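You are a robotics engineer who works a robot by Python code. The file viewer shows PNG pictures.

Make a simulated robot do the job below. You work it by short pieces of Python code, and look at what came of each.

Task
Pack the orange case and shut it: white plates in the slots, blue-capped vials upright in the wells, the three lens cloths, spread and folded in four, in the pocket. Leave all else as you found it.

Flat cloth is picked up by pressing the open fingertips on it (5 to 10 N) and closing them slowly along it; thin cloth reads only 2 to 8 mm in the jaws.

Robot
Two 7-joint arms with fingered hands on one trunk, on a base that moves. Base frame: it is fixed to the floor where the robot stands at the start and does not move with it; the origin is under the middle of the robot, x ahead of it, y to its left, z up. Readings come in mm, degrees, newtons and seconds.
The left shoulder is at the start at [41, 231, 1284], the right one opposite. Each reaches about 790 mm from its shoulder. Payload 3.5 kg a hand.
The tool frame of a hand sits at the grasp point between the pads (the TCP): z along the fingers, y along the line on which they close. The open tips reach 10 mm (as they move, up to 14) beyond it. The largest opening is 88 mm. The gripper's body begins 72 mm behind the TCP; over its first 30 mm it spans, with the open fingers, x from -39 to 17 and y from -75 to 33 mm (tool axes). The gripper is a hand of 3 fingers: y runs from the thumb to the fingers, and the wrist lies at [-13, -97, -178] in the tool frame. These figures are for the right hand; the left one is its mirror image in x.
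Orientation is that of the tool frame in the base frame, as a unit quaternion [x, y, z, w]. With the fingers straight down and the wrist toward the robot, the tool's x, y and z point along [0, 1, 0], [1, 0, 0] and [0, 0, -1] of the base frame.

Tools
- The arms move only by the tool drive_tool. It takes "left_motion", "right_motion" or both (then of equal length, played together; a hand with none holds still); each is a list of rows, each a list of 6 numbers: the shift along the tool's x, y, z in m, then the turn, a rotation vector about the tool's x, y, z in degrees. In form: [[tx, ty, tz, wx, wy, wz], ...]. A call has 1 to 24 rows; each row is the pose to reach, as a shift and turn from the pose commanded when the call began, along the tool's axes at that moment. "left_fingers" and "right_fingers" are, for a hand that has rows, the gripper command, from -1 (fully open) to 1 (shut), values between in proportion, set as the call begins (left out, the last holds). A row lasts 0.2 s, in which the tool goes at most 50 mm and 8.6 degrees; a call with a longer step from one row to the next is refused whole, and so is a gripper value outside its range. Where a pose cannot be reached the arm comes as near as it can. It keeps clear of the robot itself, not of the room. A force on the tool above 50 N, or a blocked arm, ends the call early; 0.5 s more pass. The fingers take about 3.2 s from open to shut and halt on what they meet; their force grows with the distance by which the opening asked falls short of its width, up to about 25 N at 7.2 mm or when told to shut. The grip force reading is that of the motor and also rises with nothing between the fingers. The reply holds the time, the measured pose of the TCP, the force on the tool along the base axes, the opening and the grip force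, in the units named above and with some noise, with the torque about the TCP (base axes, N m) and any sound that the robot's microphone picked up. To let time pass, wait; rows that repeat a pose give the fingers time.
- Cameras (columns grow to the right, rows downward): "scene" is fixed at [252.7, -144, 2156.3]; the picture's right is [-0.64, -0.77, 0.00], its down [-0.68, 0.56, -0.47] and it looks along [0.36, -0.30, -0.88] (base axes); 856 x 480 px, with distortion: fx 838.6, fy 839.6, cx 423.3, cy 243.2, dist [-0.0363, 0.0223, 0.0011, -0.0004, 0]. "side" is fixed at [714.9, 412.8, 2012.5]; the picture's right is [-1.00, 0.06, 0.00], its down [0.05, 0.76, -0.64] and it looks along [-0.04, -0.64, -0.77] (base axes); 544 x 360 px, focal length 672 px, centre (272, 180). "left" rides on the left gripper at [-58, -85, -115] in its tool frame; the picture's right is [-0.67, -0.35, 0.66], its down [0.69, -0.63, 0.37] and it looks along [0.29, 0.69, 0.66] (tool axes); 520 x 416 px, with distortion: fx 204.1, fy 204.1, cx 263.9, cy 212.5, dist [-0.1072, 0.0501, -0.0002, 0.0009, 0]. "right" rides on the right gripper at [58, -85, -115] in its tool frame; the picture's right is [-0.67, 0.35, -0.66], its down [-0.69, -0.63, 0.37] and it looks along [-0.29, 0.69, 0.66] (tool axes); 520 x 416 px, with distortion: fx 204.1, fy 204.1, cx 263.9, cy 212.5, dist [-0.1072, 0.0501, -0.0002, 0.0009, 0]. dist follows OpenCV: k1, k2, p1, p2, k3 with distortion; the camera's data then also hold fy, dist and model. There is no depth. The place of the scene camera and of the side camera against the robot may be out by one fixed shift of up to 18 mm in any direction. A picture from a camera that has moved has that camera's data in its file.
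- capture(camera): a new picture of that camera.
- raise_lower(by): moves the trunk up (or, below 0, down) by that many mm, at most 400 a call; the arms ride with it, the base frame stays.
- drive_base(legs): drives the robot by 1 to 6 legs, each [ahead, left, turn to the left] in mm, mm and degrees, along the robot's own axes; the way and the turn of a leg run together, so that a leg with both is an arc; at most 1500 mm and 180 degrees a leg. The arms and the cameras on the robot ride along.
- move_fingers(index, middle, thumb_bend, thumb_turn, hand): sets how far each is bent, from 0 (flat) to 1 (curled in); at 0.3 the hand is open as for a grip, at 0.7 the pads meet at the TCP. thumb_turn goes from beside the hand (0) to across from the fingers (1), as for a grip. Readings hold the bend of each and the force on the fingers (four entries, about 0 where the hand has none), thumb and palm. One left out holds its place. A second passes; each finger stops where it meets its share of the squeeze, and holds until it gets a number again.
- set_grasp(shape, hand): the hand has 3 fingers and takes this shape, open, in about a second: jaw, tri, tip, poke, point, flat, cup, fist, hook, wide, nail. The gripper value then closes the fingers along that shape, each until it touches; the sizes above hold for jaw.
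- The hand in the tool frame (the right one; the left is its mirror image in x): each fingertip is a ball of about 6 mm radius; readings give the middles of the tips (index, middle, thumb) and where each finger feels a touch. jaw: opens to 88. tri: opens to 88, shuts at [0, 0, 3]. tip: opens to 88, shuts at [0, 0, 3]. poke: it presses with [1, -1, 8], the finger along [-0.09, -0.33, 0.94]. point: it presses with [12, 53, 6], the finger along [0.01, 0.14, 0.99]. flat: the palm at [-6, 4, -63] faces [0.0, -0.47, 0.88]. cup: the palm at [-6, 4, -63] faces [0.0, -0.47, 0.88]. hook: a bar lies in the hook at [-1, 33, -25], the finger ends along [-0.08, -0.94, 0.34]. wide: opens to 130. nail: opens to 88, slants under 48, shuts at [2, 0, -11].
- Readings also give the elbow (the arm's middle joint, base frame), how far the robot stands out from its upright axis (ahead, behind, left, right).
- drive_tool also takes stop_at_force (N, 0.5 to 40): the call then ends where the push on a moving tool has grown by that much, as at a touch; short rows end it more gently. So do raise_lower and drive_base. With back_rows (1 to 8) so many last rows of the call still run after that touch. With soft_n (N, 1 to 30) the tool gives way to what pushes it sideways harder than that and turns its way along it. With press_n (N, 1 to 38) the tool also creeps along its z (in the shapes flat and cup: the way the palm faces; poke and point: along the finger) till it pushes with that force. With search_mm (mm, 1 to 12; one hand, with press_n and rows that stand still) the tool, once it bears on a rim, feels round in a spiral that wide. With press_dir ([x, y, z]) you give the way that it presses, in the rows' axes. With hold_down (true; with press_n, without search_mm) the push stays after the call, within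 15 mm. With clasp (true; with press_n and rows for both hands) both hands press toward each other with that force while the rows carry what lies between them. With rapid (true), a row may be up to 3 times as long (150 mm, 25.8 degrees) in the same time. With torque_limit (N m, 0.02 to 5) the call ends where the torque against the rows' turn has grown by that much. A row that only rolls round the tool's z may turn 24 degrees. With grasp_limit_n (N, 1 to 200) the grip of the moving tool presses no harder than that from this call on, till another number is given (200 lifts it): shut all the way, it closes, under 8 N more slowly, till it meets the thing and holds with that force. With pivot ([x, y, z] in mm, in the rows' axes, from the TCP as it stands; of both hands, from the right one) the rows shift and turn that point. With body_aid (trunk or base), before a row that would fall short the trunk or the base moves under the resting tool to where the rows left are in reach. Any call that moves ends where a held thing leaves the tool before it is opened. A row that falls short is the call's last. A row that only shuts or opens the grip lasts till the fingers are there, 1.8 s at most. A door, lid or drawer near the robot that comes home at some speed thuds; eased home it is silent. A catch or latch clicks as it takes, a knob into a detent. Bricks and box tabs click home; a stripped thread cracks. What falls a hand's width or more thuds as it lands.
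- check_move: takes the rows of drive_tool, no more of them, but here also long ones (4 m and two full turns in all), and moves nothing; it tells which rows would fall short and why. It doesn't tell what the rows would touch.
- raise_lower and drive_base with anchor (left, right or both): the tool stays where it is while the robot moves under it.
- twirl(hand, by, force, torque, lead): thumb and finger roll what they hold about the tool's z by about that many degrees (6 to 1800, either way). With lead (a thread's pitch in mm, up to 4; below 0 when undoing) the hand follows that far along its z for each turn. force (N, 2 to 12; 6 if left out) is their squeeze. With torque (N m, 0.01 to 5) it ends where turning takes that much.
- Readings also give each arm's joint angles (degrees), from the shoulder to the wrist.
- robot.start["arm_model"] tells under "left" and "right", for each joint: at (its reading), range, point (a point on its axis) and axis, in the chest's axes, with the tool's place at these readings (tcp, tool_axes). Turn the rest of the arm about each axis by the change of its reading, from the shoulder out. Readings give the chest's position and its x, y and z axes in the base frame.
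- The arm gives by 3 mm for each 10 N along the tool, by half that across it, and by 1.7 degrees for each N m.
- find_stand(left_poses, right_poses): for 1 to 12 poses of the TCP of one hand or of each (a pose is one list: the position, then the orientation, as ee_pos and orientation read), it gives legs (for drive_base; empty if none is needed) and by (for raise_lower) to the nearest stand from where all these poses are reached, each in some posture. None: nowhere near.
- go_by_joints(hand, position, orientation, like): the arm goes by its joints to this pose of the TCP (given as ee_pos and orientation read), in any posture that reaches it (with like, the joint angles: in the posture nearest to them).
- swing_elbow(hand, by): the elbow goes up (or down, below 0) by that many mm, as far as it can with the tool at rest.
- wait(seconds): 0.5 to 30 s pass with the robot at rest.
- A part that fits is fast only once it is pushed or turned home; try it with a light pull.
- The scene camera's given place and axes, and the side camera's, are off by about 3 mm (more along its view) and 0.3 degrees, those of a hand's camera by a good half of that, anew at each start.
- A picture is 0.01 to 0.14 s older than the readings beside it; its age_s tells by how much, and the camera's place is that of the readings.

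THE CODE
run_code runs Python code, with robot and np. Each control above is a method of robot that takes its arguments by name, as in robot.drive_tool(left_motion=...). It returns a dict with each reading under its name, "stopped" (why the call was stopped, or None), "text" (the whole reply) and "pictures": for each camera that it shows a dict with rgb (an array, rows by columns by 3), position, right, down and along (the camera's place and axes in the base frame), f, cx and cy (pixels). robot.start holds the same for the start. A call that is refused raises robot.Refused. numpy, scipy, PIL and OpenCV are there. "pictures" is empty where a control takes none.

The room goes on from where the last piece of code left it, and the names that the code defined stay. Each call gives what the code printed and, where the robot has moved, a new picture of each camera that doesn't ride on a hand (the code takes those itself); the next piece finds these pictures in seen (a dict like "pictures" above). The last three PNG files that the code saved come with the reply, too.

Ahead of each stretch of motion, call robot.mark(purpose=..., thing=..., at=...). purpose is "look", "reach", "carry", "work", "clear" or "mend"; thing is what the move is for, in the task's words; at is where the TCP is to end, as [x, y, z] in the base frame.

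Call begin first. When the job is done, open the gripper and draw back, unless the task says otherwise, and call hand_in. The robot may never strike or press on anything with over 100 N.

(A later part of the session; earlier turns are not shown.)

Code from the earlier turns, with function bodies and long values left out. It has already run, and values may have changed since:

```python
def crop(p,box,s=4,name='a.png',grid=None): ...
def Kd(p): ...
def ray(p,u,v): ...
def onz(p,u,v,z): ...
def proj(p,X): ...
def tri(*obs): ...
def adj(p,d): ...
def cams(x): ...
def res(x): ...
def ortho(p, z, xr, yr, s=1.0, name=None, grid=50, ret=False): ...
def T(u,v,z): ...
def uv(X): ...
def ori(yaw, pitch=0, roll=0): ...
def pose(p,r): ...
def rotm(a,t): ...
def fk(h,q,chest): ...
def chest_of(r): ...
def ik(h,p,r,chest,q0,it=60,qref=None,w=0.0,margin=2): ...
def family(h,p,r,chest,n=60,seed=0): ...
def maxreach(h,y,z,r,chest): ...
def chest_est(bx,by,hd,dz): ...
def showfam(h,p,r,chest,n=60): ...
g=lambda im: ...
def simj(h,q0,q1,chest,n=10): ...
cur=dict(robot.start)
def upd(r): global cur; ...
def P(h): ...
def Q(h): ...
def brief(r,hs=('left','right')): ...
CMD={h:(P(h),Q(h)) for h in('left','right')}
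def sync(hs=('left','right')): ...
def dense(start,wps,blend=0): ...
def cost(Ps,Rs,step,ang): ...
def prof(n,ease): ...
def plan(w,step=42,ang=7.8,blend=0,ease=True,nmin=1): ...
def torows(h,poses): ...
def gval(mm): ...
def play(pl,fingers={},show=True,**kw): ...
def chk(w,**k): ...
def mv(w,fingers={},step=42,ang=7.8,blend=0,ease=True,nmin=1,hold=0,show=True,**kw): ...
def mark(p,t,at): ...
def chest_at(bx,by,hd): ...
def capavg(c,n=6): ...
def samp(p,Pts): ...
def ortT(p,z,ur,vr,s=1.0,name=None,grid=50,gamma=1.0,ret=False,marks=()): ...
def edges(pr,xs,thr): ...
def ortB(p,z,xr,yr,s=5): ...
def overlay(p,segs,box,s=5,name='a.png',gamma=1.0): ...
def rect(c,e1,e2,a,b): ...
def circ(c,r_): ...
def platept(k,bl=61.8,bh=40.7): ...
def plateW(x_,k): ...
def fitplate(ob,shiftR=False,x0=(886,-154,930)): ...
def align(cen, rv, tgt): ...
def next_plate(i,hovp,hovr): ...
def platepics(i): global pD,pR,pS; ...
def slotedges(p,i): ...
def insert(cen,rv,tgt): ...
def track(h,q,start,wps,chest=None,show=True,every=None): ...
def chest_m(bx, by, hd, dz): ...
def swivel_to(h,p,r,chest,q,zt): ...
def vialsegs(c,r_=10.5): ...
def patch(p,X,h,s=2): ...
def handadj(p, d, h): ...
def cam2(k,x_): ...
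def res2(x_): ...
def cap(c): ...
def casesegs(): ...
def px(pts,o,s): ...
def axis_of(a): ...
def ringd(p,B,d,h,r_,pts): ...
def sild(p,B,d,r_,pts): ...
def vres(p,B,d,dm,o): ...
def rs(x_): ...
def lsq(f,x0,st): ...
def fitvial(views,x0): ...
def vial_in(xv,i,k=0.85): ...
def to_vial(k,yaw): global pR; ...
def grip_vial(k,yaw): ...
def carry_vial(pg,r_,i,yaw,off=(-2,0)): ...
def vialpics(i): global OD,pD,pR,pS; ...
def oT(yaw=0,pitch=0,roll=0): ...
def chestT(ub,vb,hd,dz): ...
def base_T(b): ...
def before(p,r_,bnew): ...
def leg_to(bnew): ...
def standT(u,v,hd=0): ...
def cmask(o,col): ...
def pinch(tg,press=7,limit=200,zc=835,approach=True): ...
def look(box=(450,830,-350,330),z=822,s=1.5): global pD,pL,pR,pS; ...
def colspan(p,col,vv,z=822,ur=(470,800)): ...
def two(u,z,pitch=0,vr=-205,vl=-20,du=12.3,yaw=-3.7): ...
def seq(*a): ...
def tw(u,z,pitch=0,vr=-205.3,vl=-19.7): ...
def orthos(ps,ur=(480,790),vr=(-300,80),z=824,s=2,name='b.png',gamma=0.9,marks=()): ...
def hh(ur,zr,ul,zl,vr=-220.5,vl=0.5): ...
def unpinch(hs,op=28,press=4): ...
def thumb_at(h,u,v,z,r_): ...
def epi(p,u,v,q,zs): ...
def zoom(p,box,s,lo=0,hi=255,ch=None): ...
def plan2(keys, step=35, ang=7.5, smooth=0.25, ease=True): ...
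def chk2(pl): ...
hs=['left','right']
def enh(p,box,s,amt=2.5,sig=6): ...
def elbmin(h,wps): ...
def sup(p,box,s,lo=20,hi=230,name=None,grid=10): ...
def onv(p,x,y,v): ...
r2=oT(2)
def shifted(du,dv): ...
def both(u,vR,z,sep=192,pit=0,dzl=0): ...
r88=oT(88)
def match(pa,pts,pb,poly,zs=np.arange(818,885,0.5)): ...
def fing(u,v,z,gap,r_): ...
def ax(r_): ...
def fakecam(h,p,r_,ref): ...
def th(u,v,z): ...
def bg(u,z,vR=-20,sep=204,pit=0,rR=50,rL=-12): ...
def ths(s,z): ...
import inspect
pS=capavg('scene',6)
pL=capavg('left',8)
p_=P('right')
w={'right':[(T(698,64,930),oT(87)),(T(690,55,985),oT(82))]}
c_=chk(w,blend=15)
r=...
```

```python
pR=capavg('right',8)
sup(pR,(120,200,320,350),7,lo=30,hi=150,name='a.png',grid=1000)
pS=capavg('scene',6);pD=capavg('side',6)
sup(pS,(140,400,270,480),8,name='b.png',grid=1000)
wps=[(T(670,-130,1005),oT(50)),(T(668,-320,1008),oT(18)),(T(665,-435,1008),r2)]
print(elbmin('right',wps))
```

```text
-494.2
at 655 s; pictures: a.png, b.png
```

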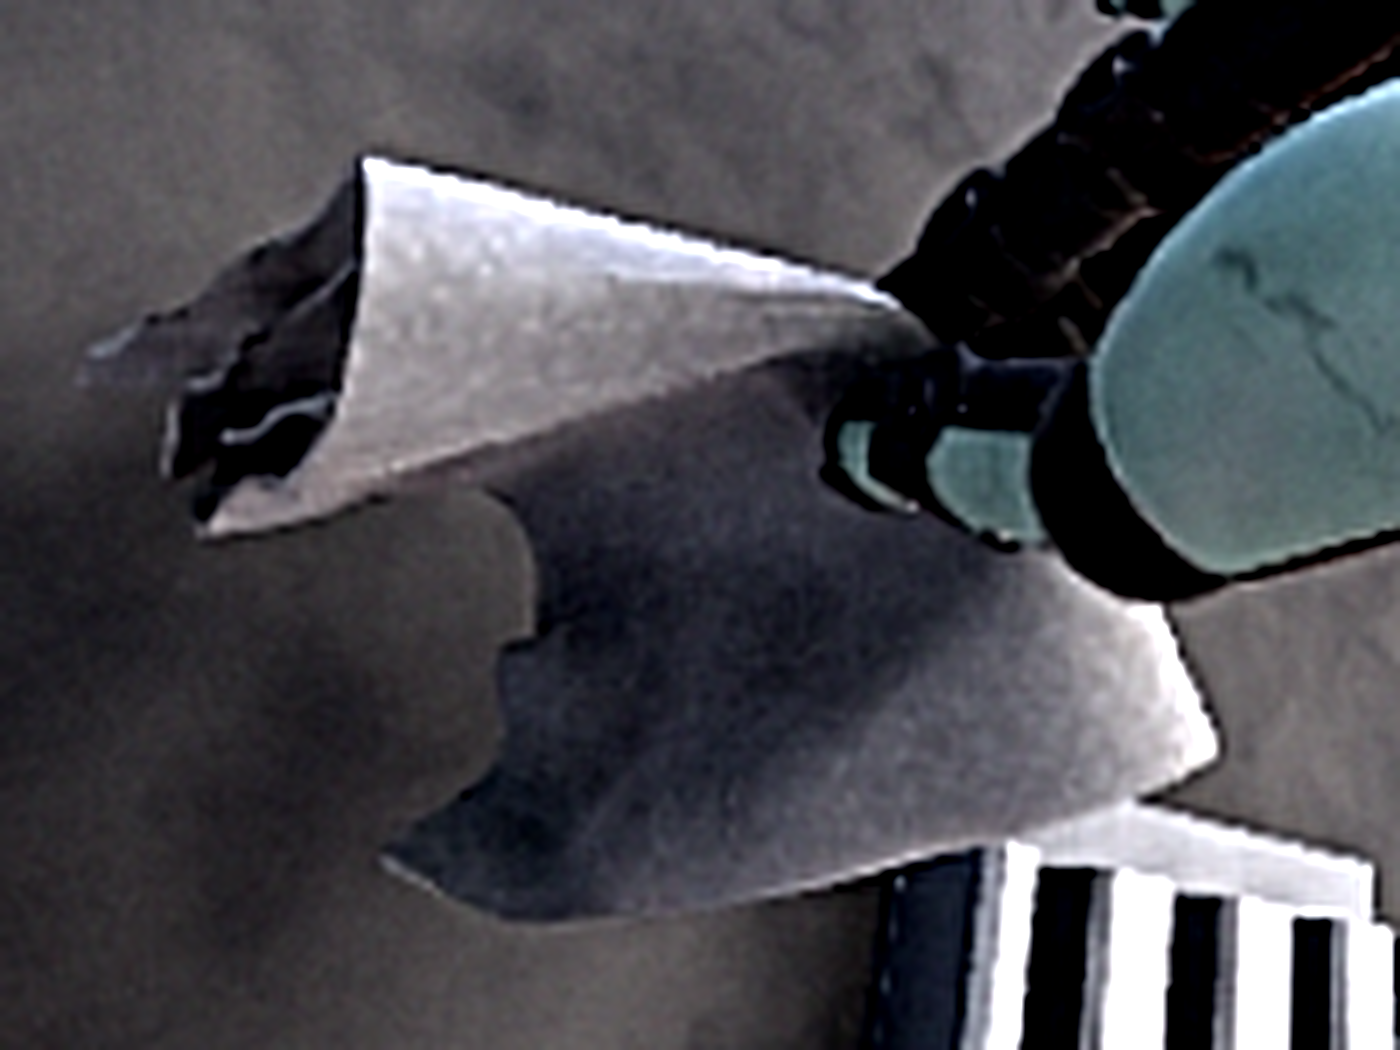

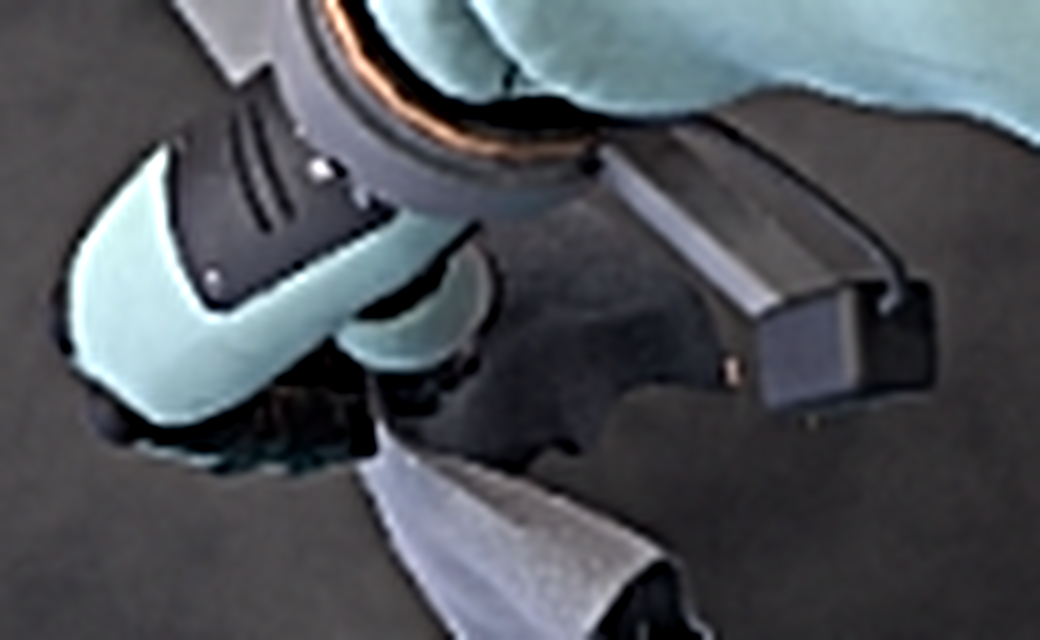

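```python
ch=chest_of(cur);q0=cur['right_joint angles'];ez=cur['right_elbow'][2]
for by in (-50,-62,-72):
    q=swivel_to('right',P('right'),Q('right'),ch,q0,ez+by)
    print(by,q.round())
    q=track('right',q,CMD['right'],wps)
print(cur['robot x, y, heading'],uv(np.r_[cur['robot x, y, heading'][:2],0]))
```

```text
-50 [  68.   10.  -17.   73.   96. -115.    2.]
[ 670. -130. 1005.] q [  52.   34.   -8.  102.  100. -120.   32.] err 0.1 el [ 430. -329.  999.] wr [ 617. -212. 1183.]
[ 668. -320. 1008.] q [  38.   48.    8.  103.   95. -118.   41.] err 0.1 el [ 364. -411. 1003.] wr [ 580. -362. 1186.]
[ 665. -435. 1008.] q [  34.   52.   18.   94.   88. -116.   38.] err 0.1 el [ 341. -433. 1012.] wr [ 569. -451. 1186.]
min elbow v -432.9
-62 [  66.    3.   -7.   72.   91. -124.    2.]
[ 670. -130. 1005.] q [  51.   24.   -0.  102.  100. -133.   35.] err 0.1 el [ 432. -289.  977.] wr [ 617. -212. 1183.]
[ 668. -320. 1008.] q [  41.   37.   16.  103.   93. -132.   42.] err 0.1 el [ 383. -369.  976.] wr [ 580. -362. 1186.]
[ 665. -435. 1008.] q [  39.   42.   27.   94.   84. -128.   37.] err 0.1 el [ 369. -394.  988.] wr [ 569. -451. 1186.]
min elbow v -394.4
-72 [  66.   -5.    5.   72.   84. -133.    2.]
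[ 670. -130. 1005.] q [  52.   13.    9.  102.  100. -149.   38.] err 0.1 el [ 434. -239.  963.] wr [ 617. -212. 1183.]
[ 668. -320. 1008.] q [  45.   26.   26.  103.   92. -148.   43.] err 0.1 el [ 406. -317.  962.] wr [ 580. -362. 1186.]
[ 665. -435. 1008.] q [  45.   32.   36.   94.   78. -140.   34.] err 0.1 el [ 400. -349.  977.] wr [ 569. -451. 1186.]
min elbow v -348.9
[140.4, 4.5, -9.7] [137.5  28.8   0. ]
at 655 s; pictures: none, as the robot has not moved
```

```python
mark('carry','grey lens cloth',T(665,-435,1008))
r=upd(robot.swing_elbow(hand='right',by=-58));sync(['right'])
print(r['stopped'],uv(r['right_elbow']),r['right_joint angles'],r['right_grip_force'])
wps=[(T(670,-130,1005),oT(50)),(T(668,-320,1008),oT(18)),(T(664,-435,1008),r2)]
em=elbmin('right',wps);c_=chk({'right':wps},blend=30);print(em,c_)
if em>-455 and c_.startswith('every row'):
    r=mv({'right':wps},step=32,ang=6,blend=30,show=False)
    print(r['stopped'],uv(P('right')),uv(r['right_elbow']),r['right_joint angles'],r['right_grip_force'])
    look()
```

```text
None [ 470.2 -173.  1020. ] [66.9, 6.3, -11.1, 72.7, 93.6, -120.2, 2.6] 19.1
-411.6 every row is in reach
None [ 664.2 -435.1 1008.1] [ 342.5 -428.  1005. ] [34.9, 50.1, 19.8, 94.8, 87.7, -118.8, 38.4] 19.1
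at 661 s; pictures: scene, side, a.png
```

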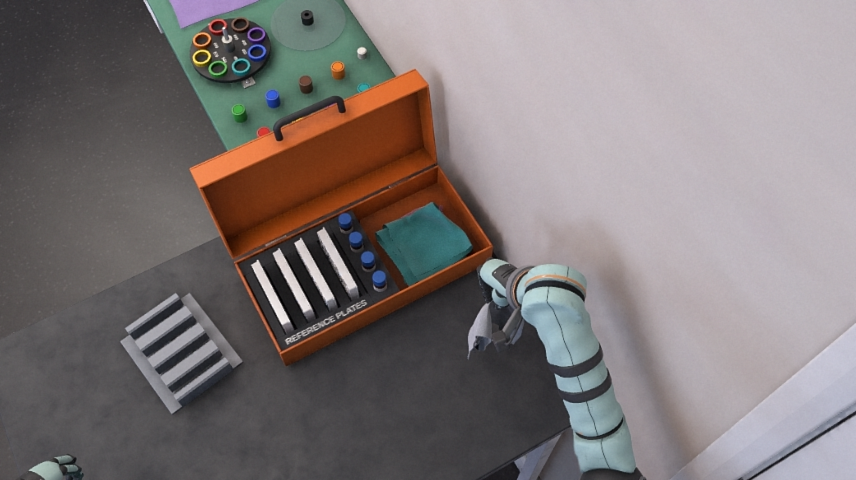

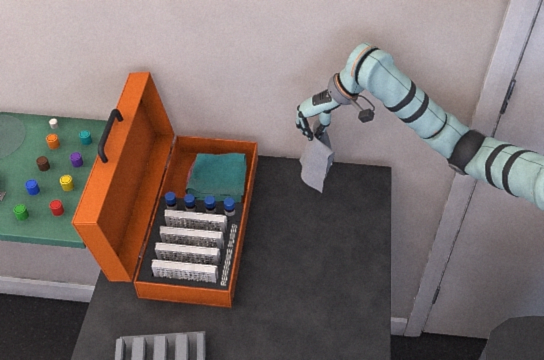

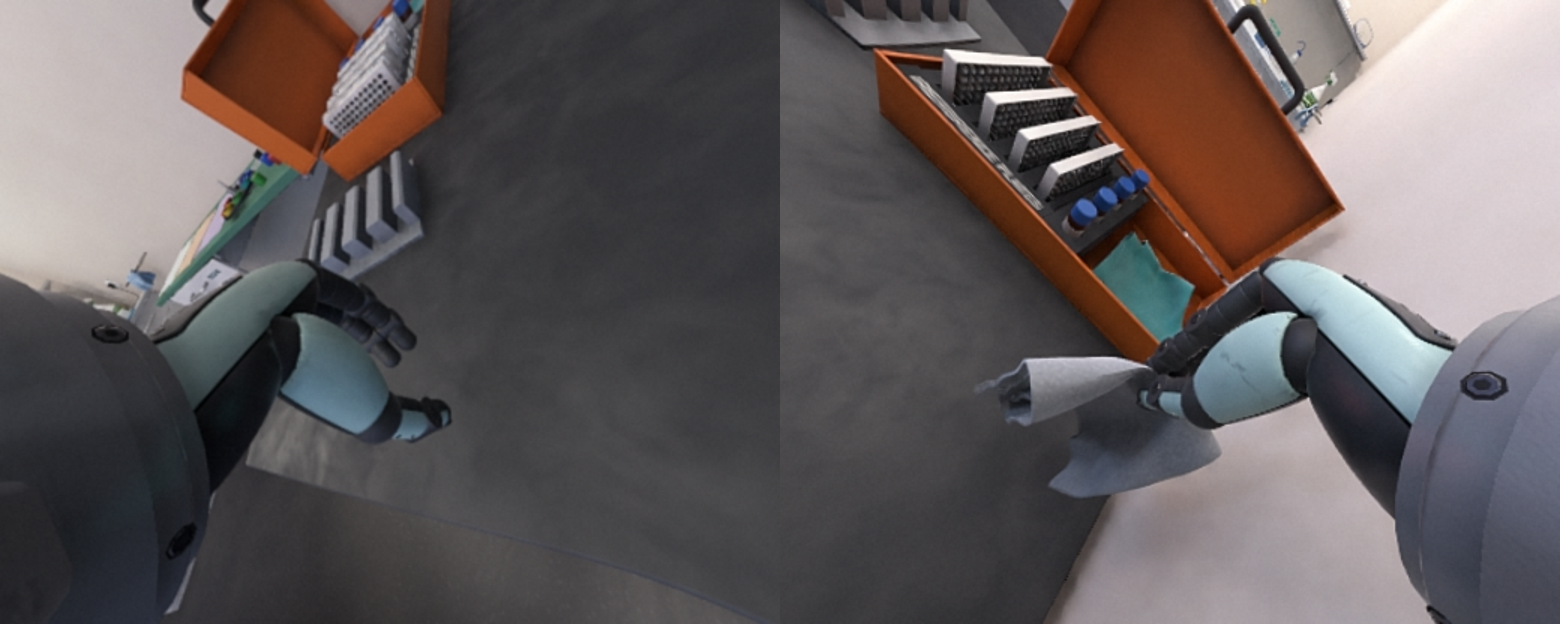

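```python
mark('carry','grey lens cloth',T(766,-435,1008))
r=upd(robot.drive_base(legs=[[102,0,0]]));sync(hs)
print(r['stopped'],r['robot x, y, heading'],uv(np.r_[r['robot x, y, heading'][:2],0]),uv(P('right')),uv(r['right_elbow']),r['right_grip_force'])
look()
wps=[(T(756,-437,950),r2),(T(790,-437,920),r2),(T(835,-437,908),r2),(T(866,-437,903),r2),(T(895,-435,895),r2),(T(918,-435,884),r2),(T(921,-435,869),r2)]
print(chk({'right':wps}));track('right',cur['right_joint angles'],CMD['right'],wps)
```

```text
None [237.9, -14.5, -9.8] [236.8  27.    0. ] [ 765.4 -435.  1008.3] [ 444.1 -428.4 1005. ] 18.8
every row is in reach
[ 756. -437.  950.] q [  28.   44.   22.   96.   80. -111.   30.] err 0.1 el [ 424. -412.  969.] wr [ 660. -453. 1128.]
[ 790. -437.  920.] q [  32.   41.   19.   86.   72. -104.   23.] err 0.1 el [ 445. -395.  966.] wr [ 694. -453. 1098.]
[ 835. -437.  908.] q [ 40.  40.  16.  73.  66. -96.  16.] err 0.2 el [ 480. -381.  983.] wr [ 739. -453. 1086.]
[ 866. -437.  903.] q [ 47.  39.  14.  62.  62. -90.  11.] err 0.2 el [ 506. -371. 1002.] wr [ 770. -453. 1081.]
[ 895. -435.  895.] q [ 53.  39.  11.  50.  58. -83.   5.] err 0.0 el [ 531. -359. 1025.] wr [ 799. -451. 1073.]
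[ 918. -435.  884.] q [ 61.  39.   9.  34.  56. -73.  -4.] err 0.2 el [ 554. -346. 1056.] wr [ 822. -451. 1062.]
[ 921. -435.  869.] q [ 63.  38.   9.  28.  55. -69.  -8.] err 0.1 el [ 559. -342. 1062.] wr [ 825. -451. 1047.]
min elbow v -425.9
at 664 s; pictures: scene, side, a.png
```

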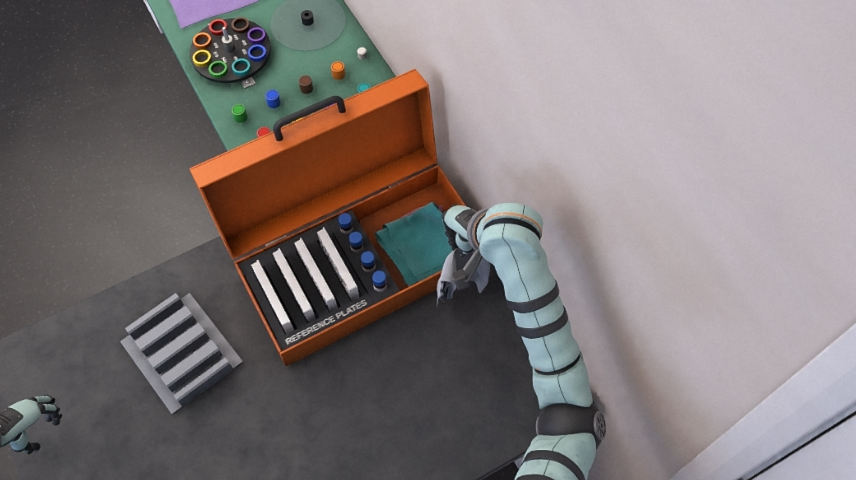

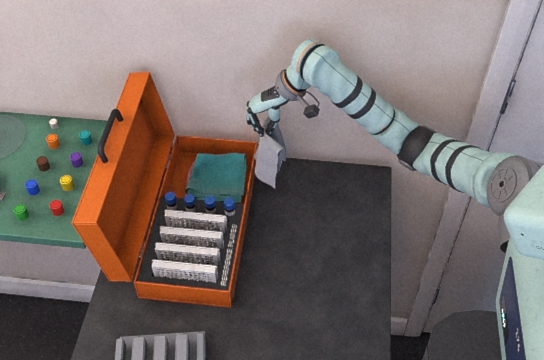

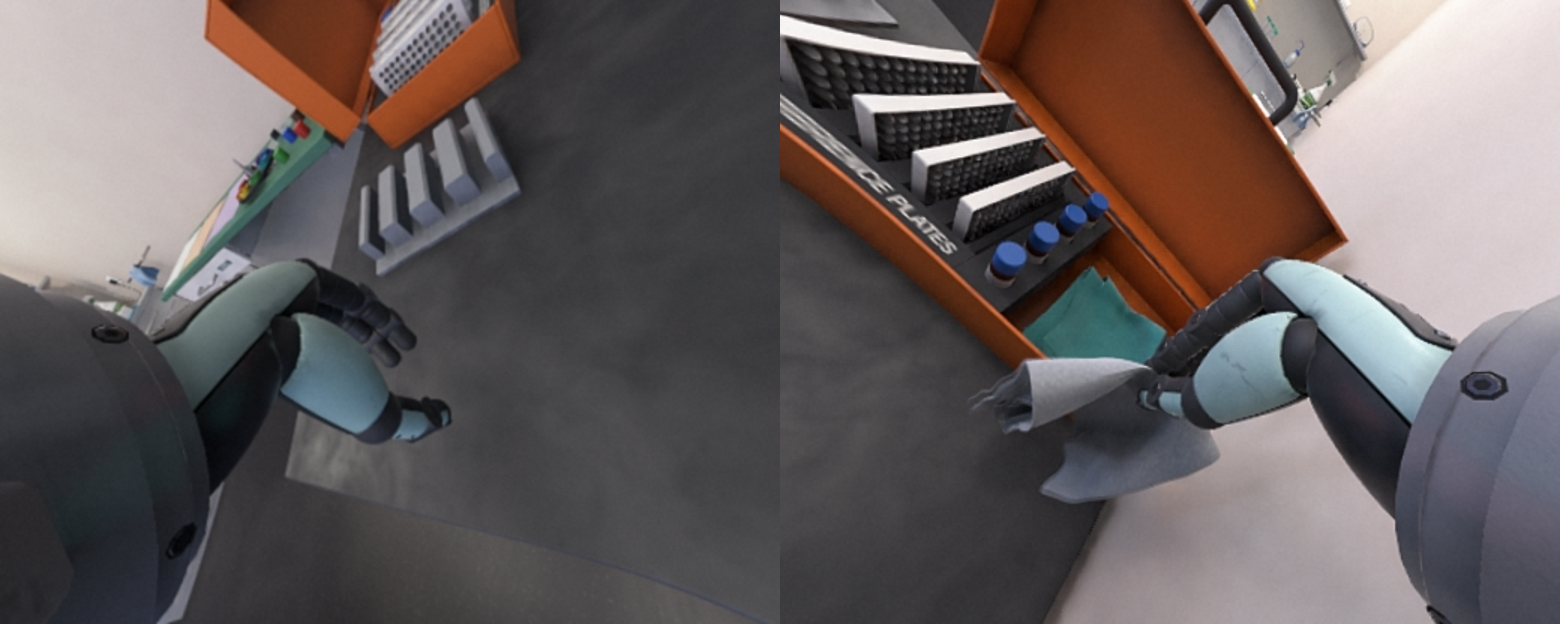

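```python
mark('carry','grey lens cloth',T(866,-437,903))
r=mv({'right':wps[:4]},step=16,blend=12,show=False)
print(r['stopped'],uv(P('right')),r['right_grip_force'],r['right_wrist_force'])
look()
sup(pD,(160,110,300,220),9,name='b.png',grid=1000)
```

```text
None [ 866.4 -436.9  902.9] 18.9 [-2.5, 1.4, -0.5]
at 667 s; pictures: scene, side, a.png, b.png
```

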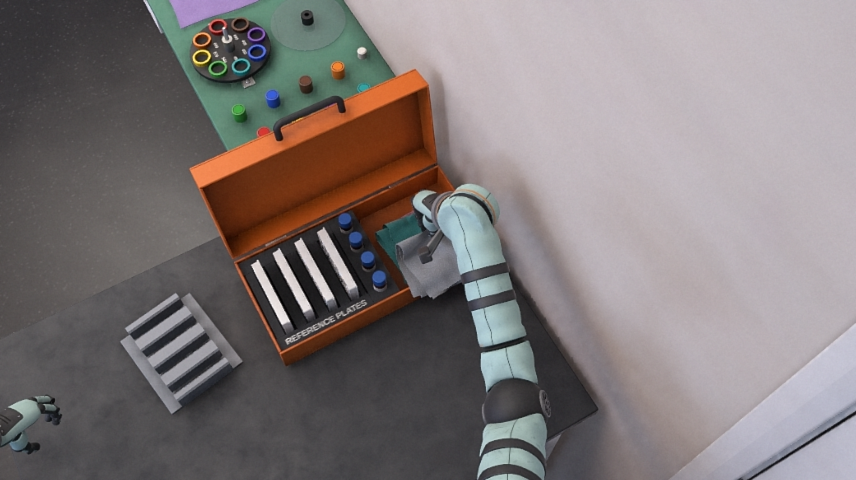

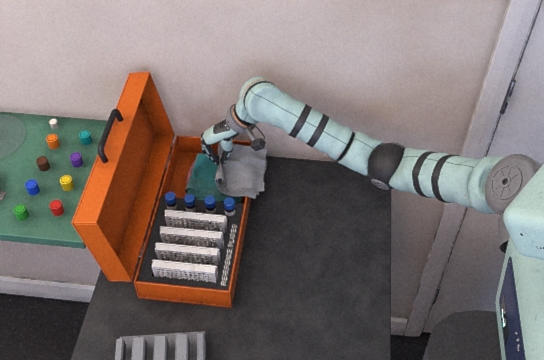

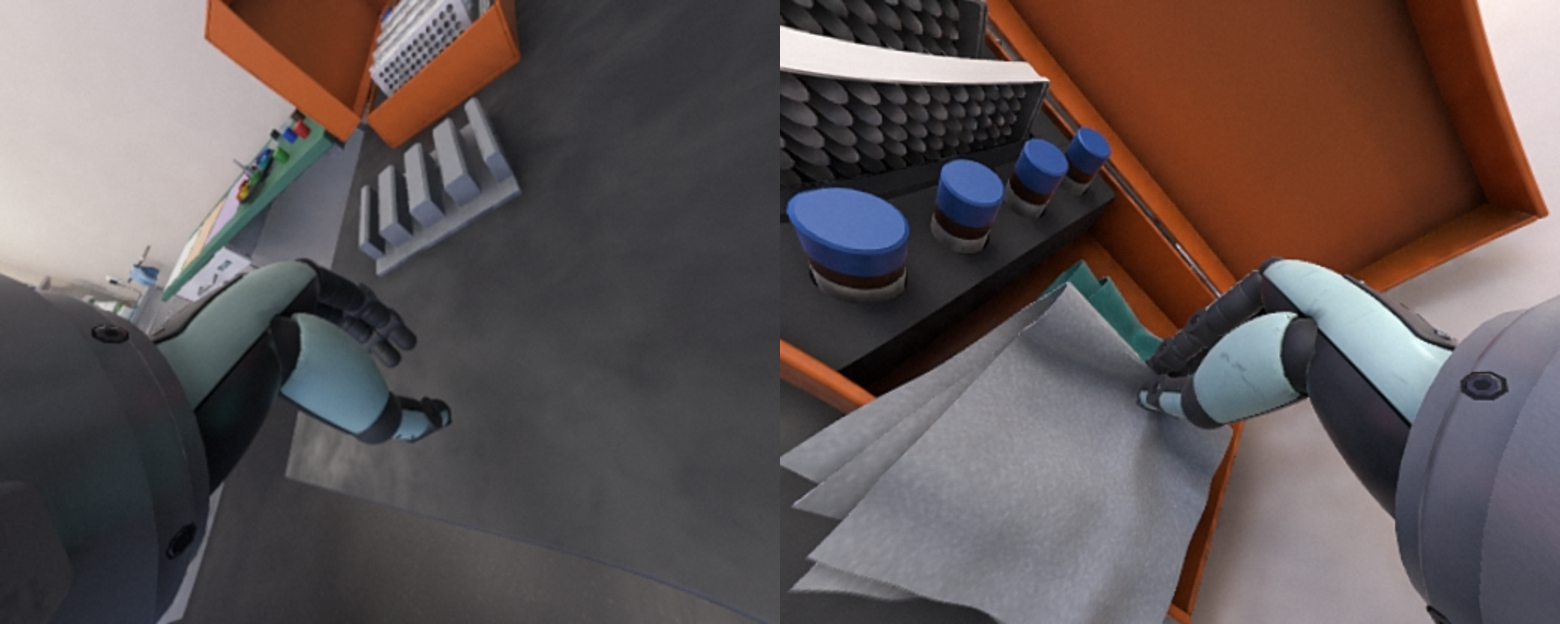

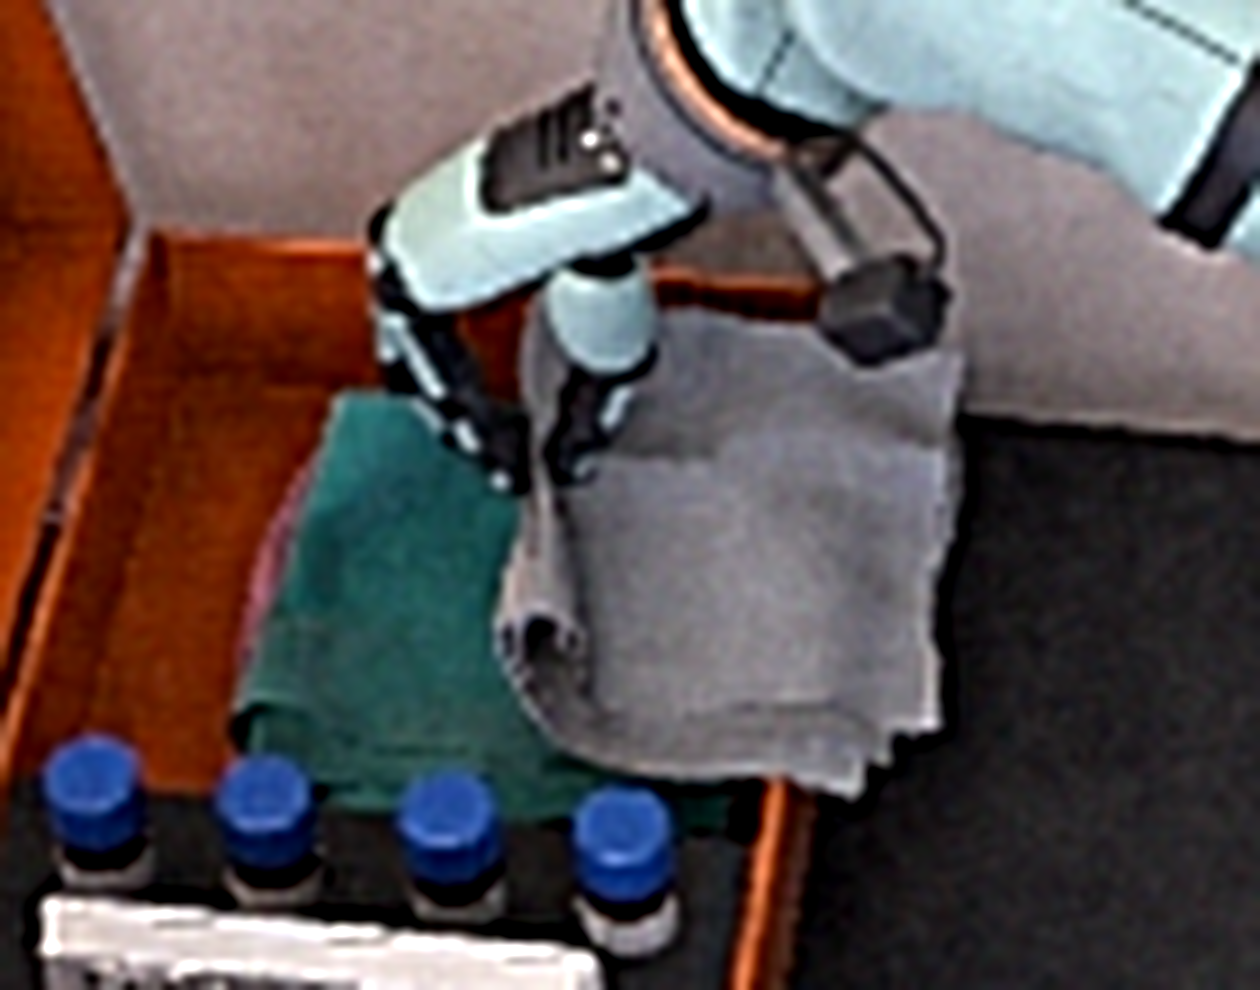

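```python
mark('carry','grey lens cloth',T(921,-436,871))
r=mv({'right':[(T(895,-436,896),r2),(T(918,-436,886),r2),(T(921,-436,871),r2)]},step=12,blend=8,show=False)
print(r['stopped'],uv(P('right')),r['right_grip_force'],r['right_wrist_force'])
look()
sup(pD,(160,110,300,220),9,name='b.png',grid=1000)
```

```text
None [ 920.9 -436.4  871.1] 18.5 [0.4, 1.8, 0.4]
at 670 s; pictures: scene, side, a.png, b.png
```

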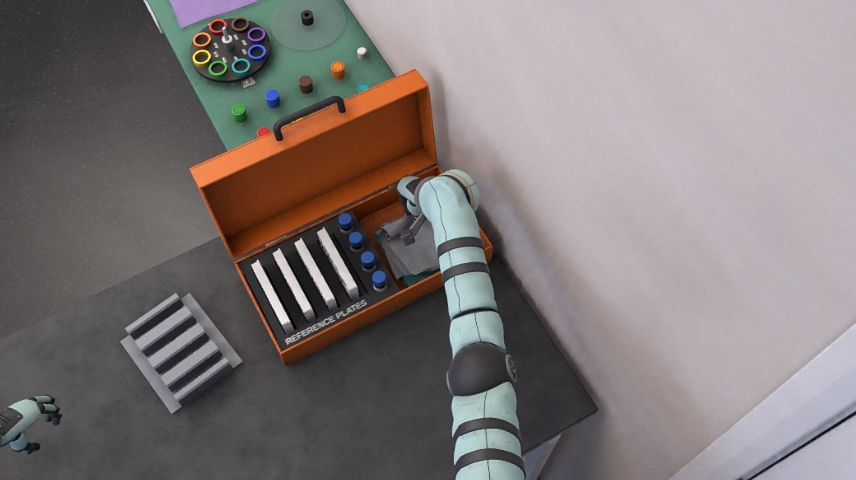

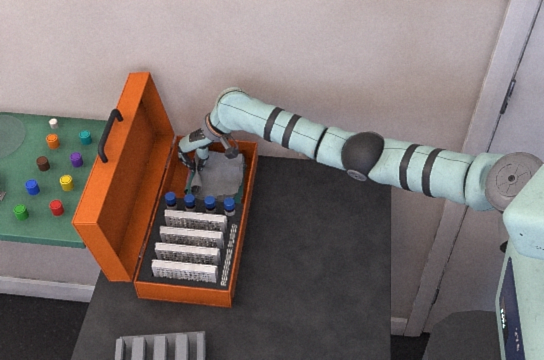

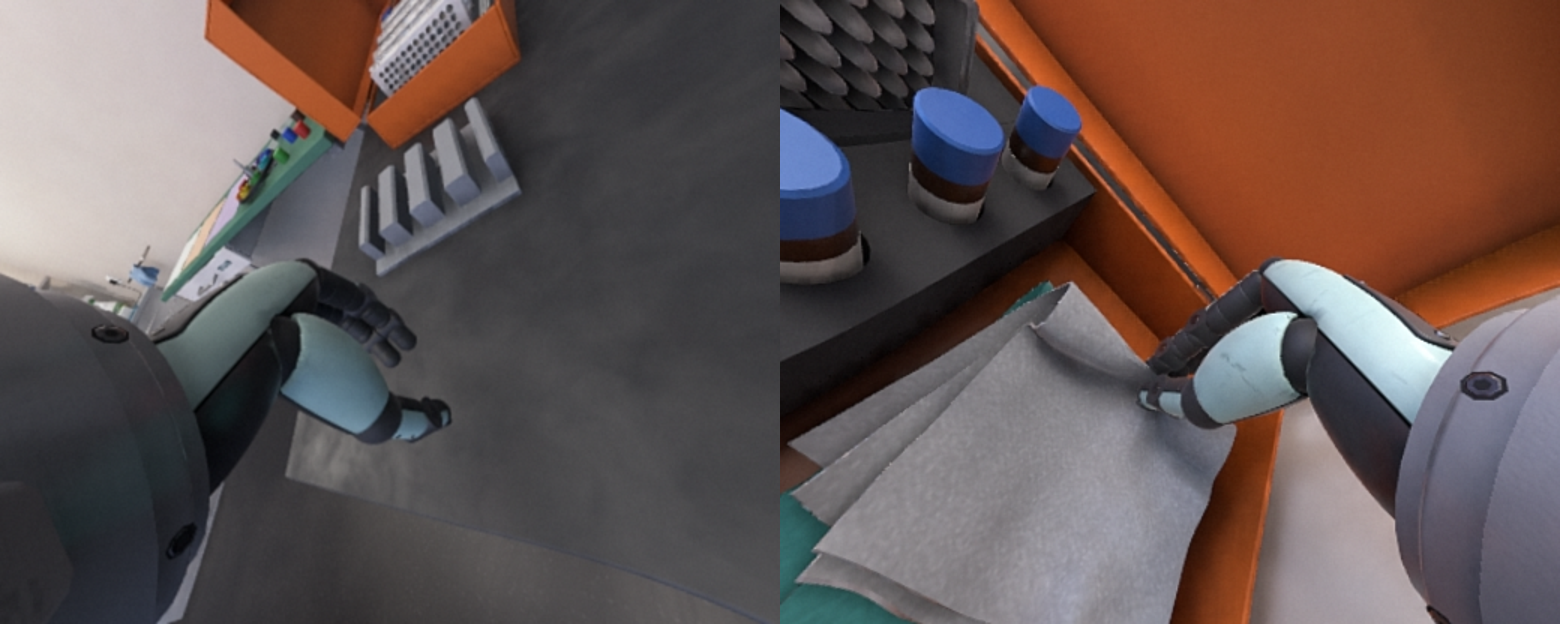

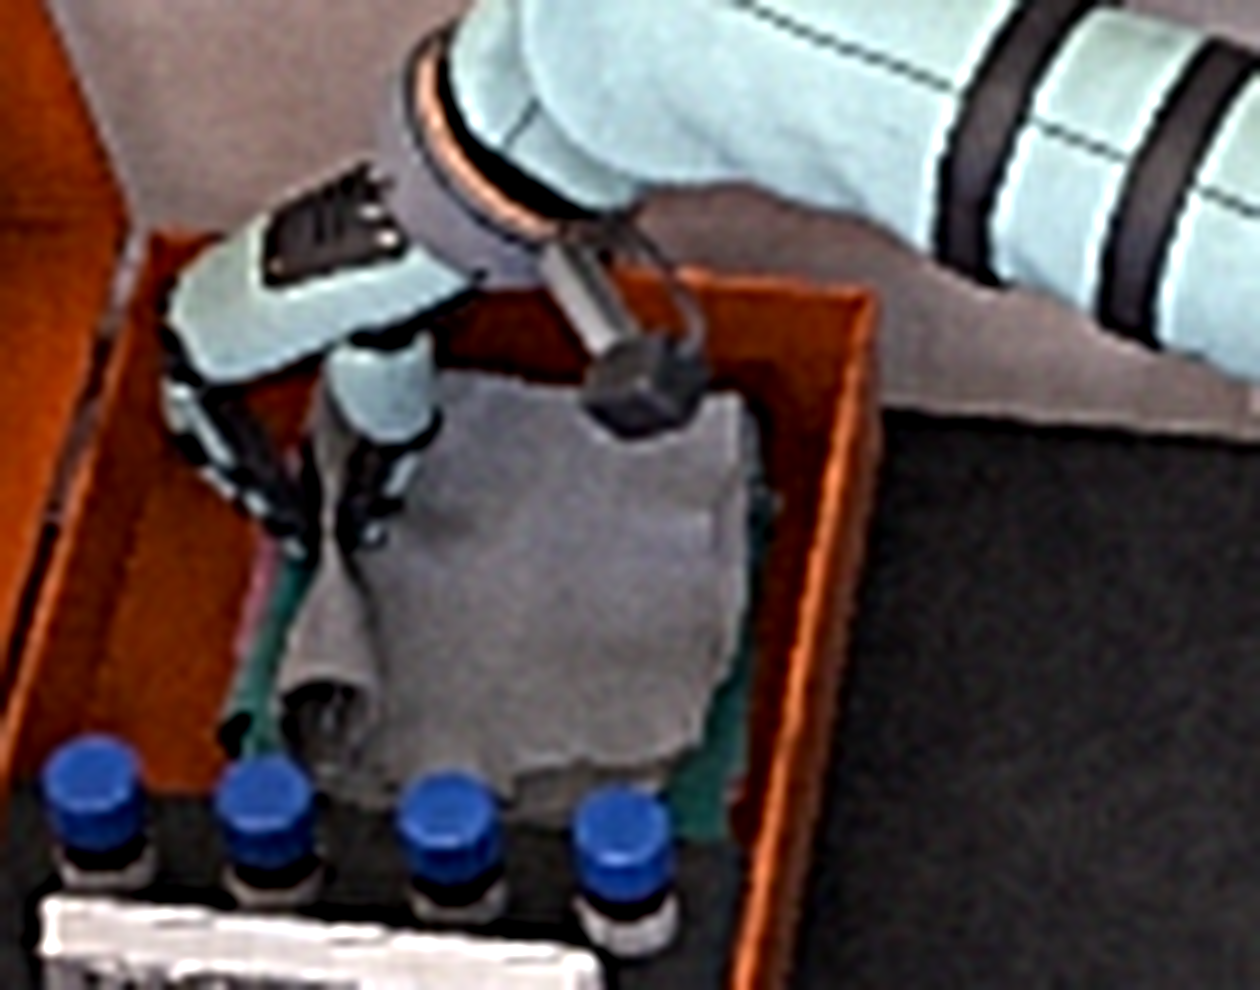

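```python
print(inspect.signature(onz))
for (x,y) in [(788,443),(790,494),(812,551),(795,582),(1070,283),(1030,325)]:
    px,py=(x-780)/1.5,y/1.5
    print((x,y),[uv(onz(pR,px,py,z)).round() for z in (845,855)])
for pit,u_,z_ in [(15,927,870),(25,930,868)]:
    print(chk({'right':[(T(u_,-436,z_),oT(2,pit))]}))
    track('right',cur['right_joint angles'],CMD['right'],[(T(u_,-436,z_),oT(2,pit))])
pS=capavg('scene',6)
sup(pS,(355,170,495,300),8,name='b.png',grid=1000)
```

```text
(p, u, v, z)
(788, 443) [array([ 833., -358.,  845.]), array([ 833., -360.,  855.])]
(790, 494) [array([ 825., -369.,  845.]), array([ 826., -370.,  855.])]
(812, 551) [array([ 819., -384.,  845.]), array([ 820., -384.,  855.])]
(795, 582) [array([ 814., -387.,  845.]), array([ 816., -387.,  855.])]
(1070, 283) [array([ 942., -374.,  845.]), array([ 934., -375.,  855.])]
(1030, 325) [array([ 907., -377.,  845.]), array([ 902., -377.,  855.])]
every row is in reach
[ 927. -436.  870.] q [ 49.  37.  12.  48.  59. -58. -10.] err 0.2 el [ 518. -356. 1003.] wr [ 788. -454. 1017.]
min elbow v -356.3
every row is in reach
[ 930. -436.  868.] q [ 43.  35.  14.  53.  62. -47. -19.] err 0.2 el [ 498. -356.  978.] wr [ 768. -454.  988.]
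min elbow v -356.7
at 670 s; pictures: scene, side, b.png
```

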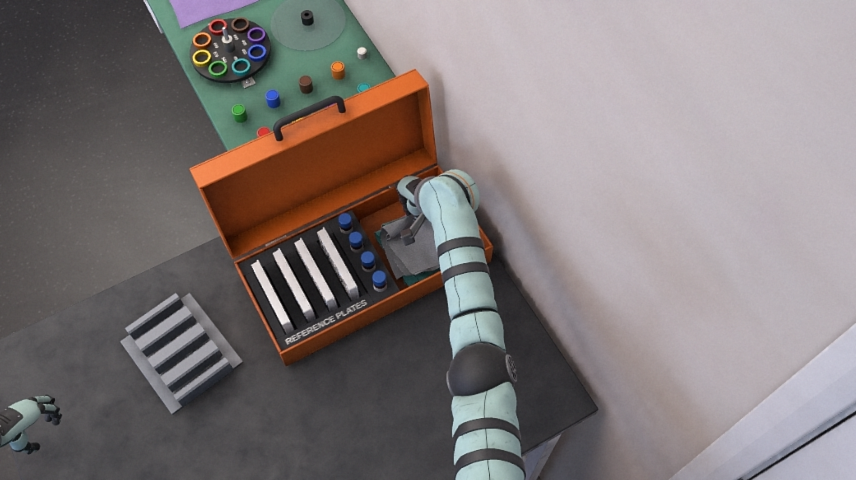

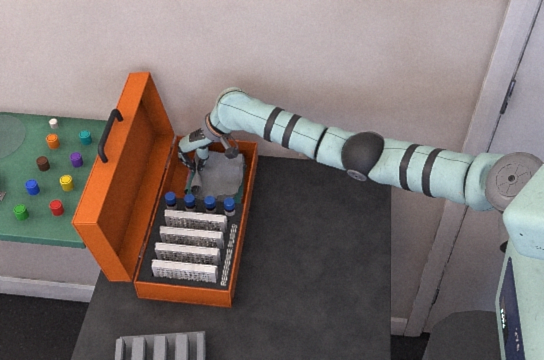

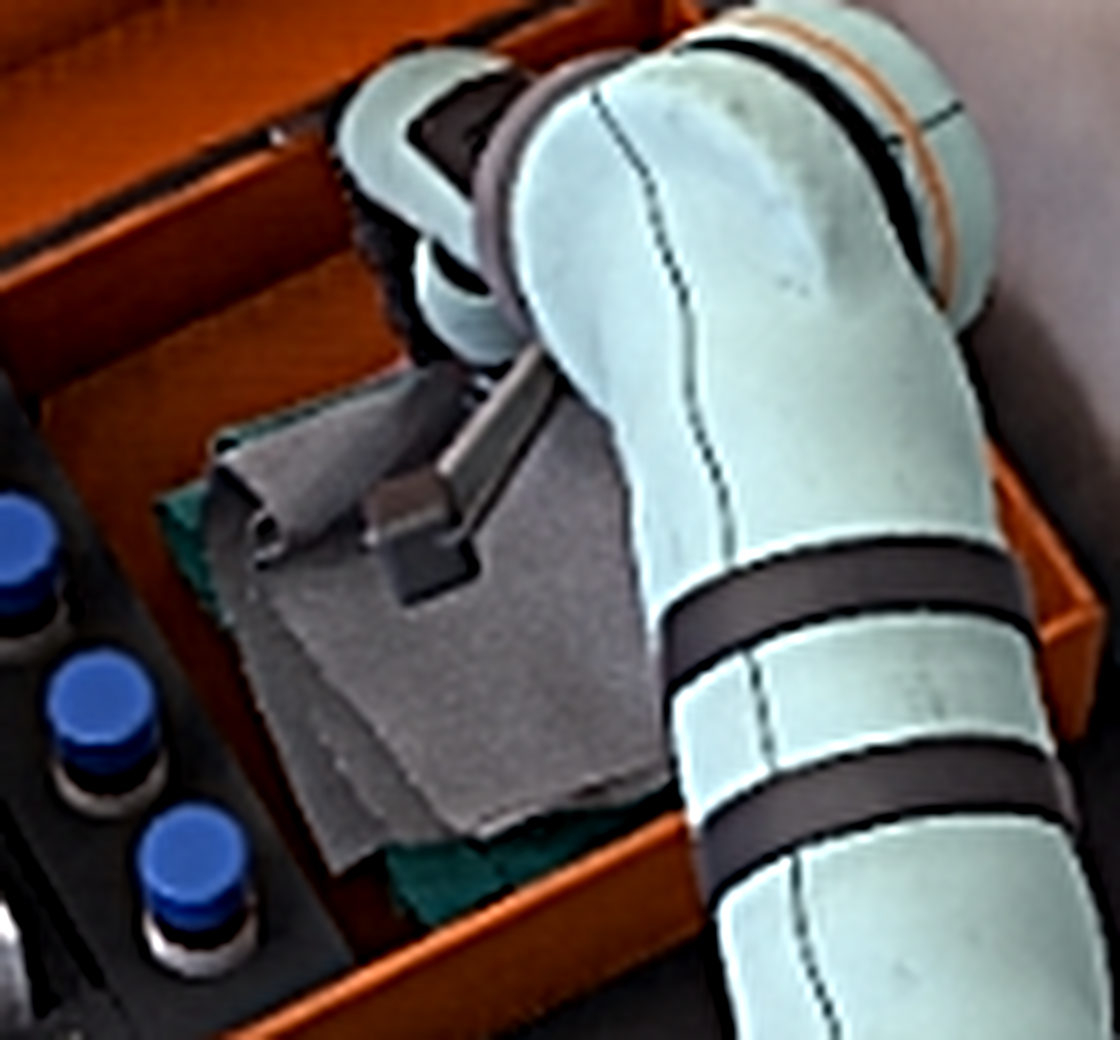

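```python
mark('clear','grey lens cloth',T(922,-436,897))
r=play({'right':[CMD['right']]*6},{'right':gval(32)},show=False)
print(r['stopped'],uv(P('right')),r['right_grip_force'],r['right_finger_gap'])
look()
sup(pD,(160,110,300,220),9,name='b.png',grid=1000)
sup(pS,(355,170,495,300),8,name='c.png',grid=1000)
```

```text
None [ 921.  -436.4  871. ] 0.2 32.8
at 672 s; pictures: scene, side, a.png, b.png, c.png
```

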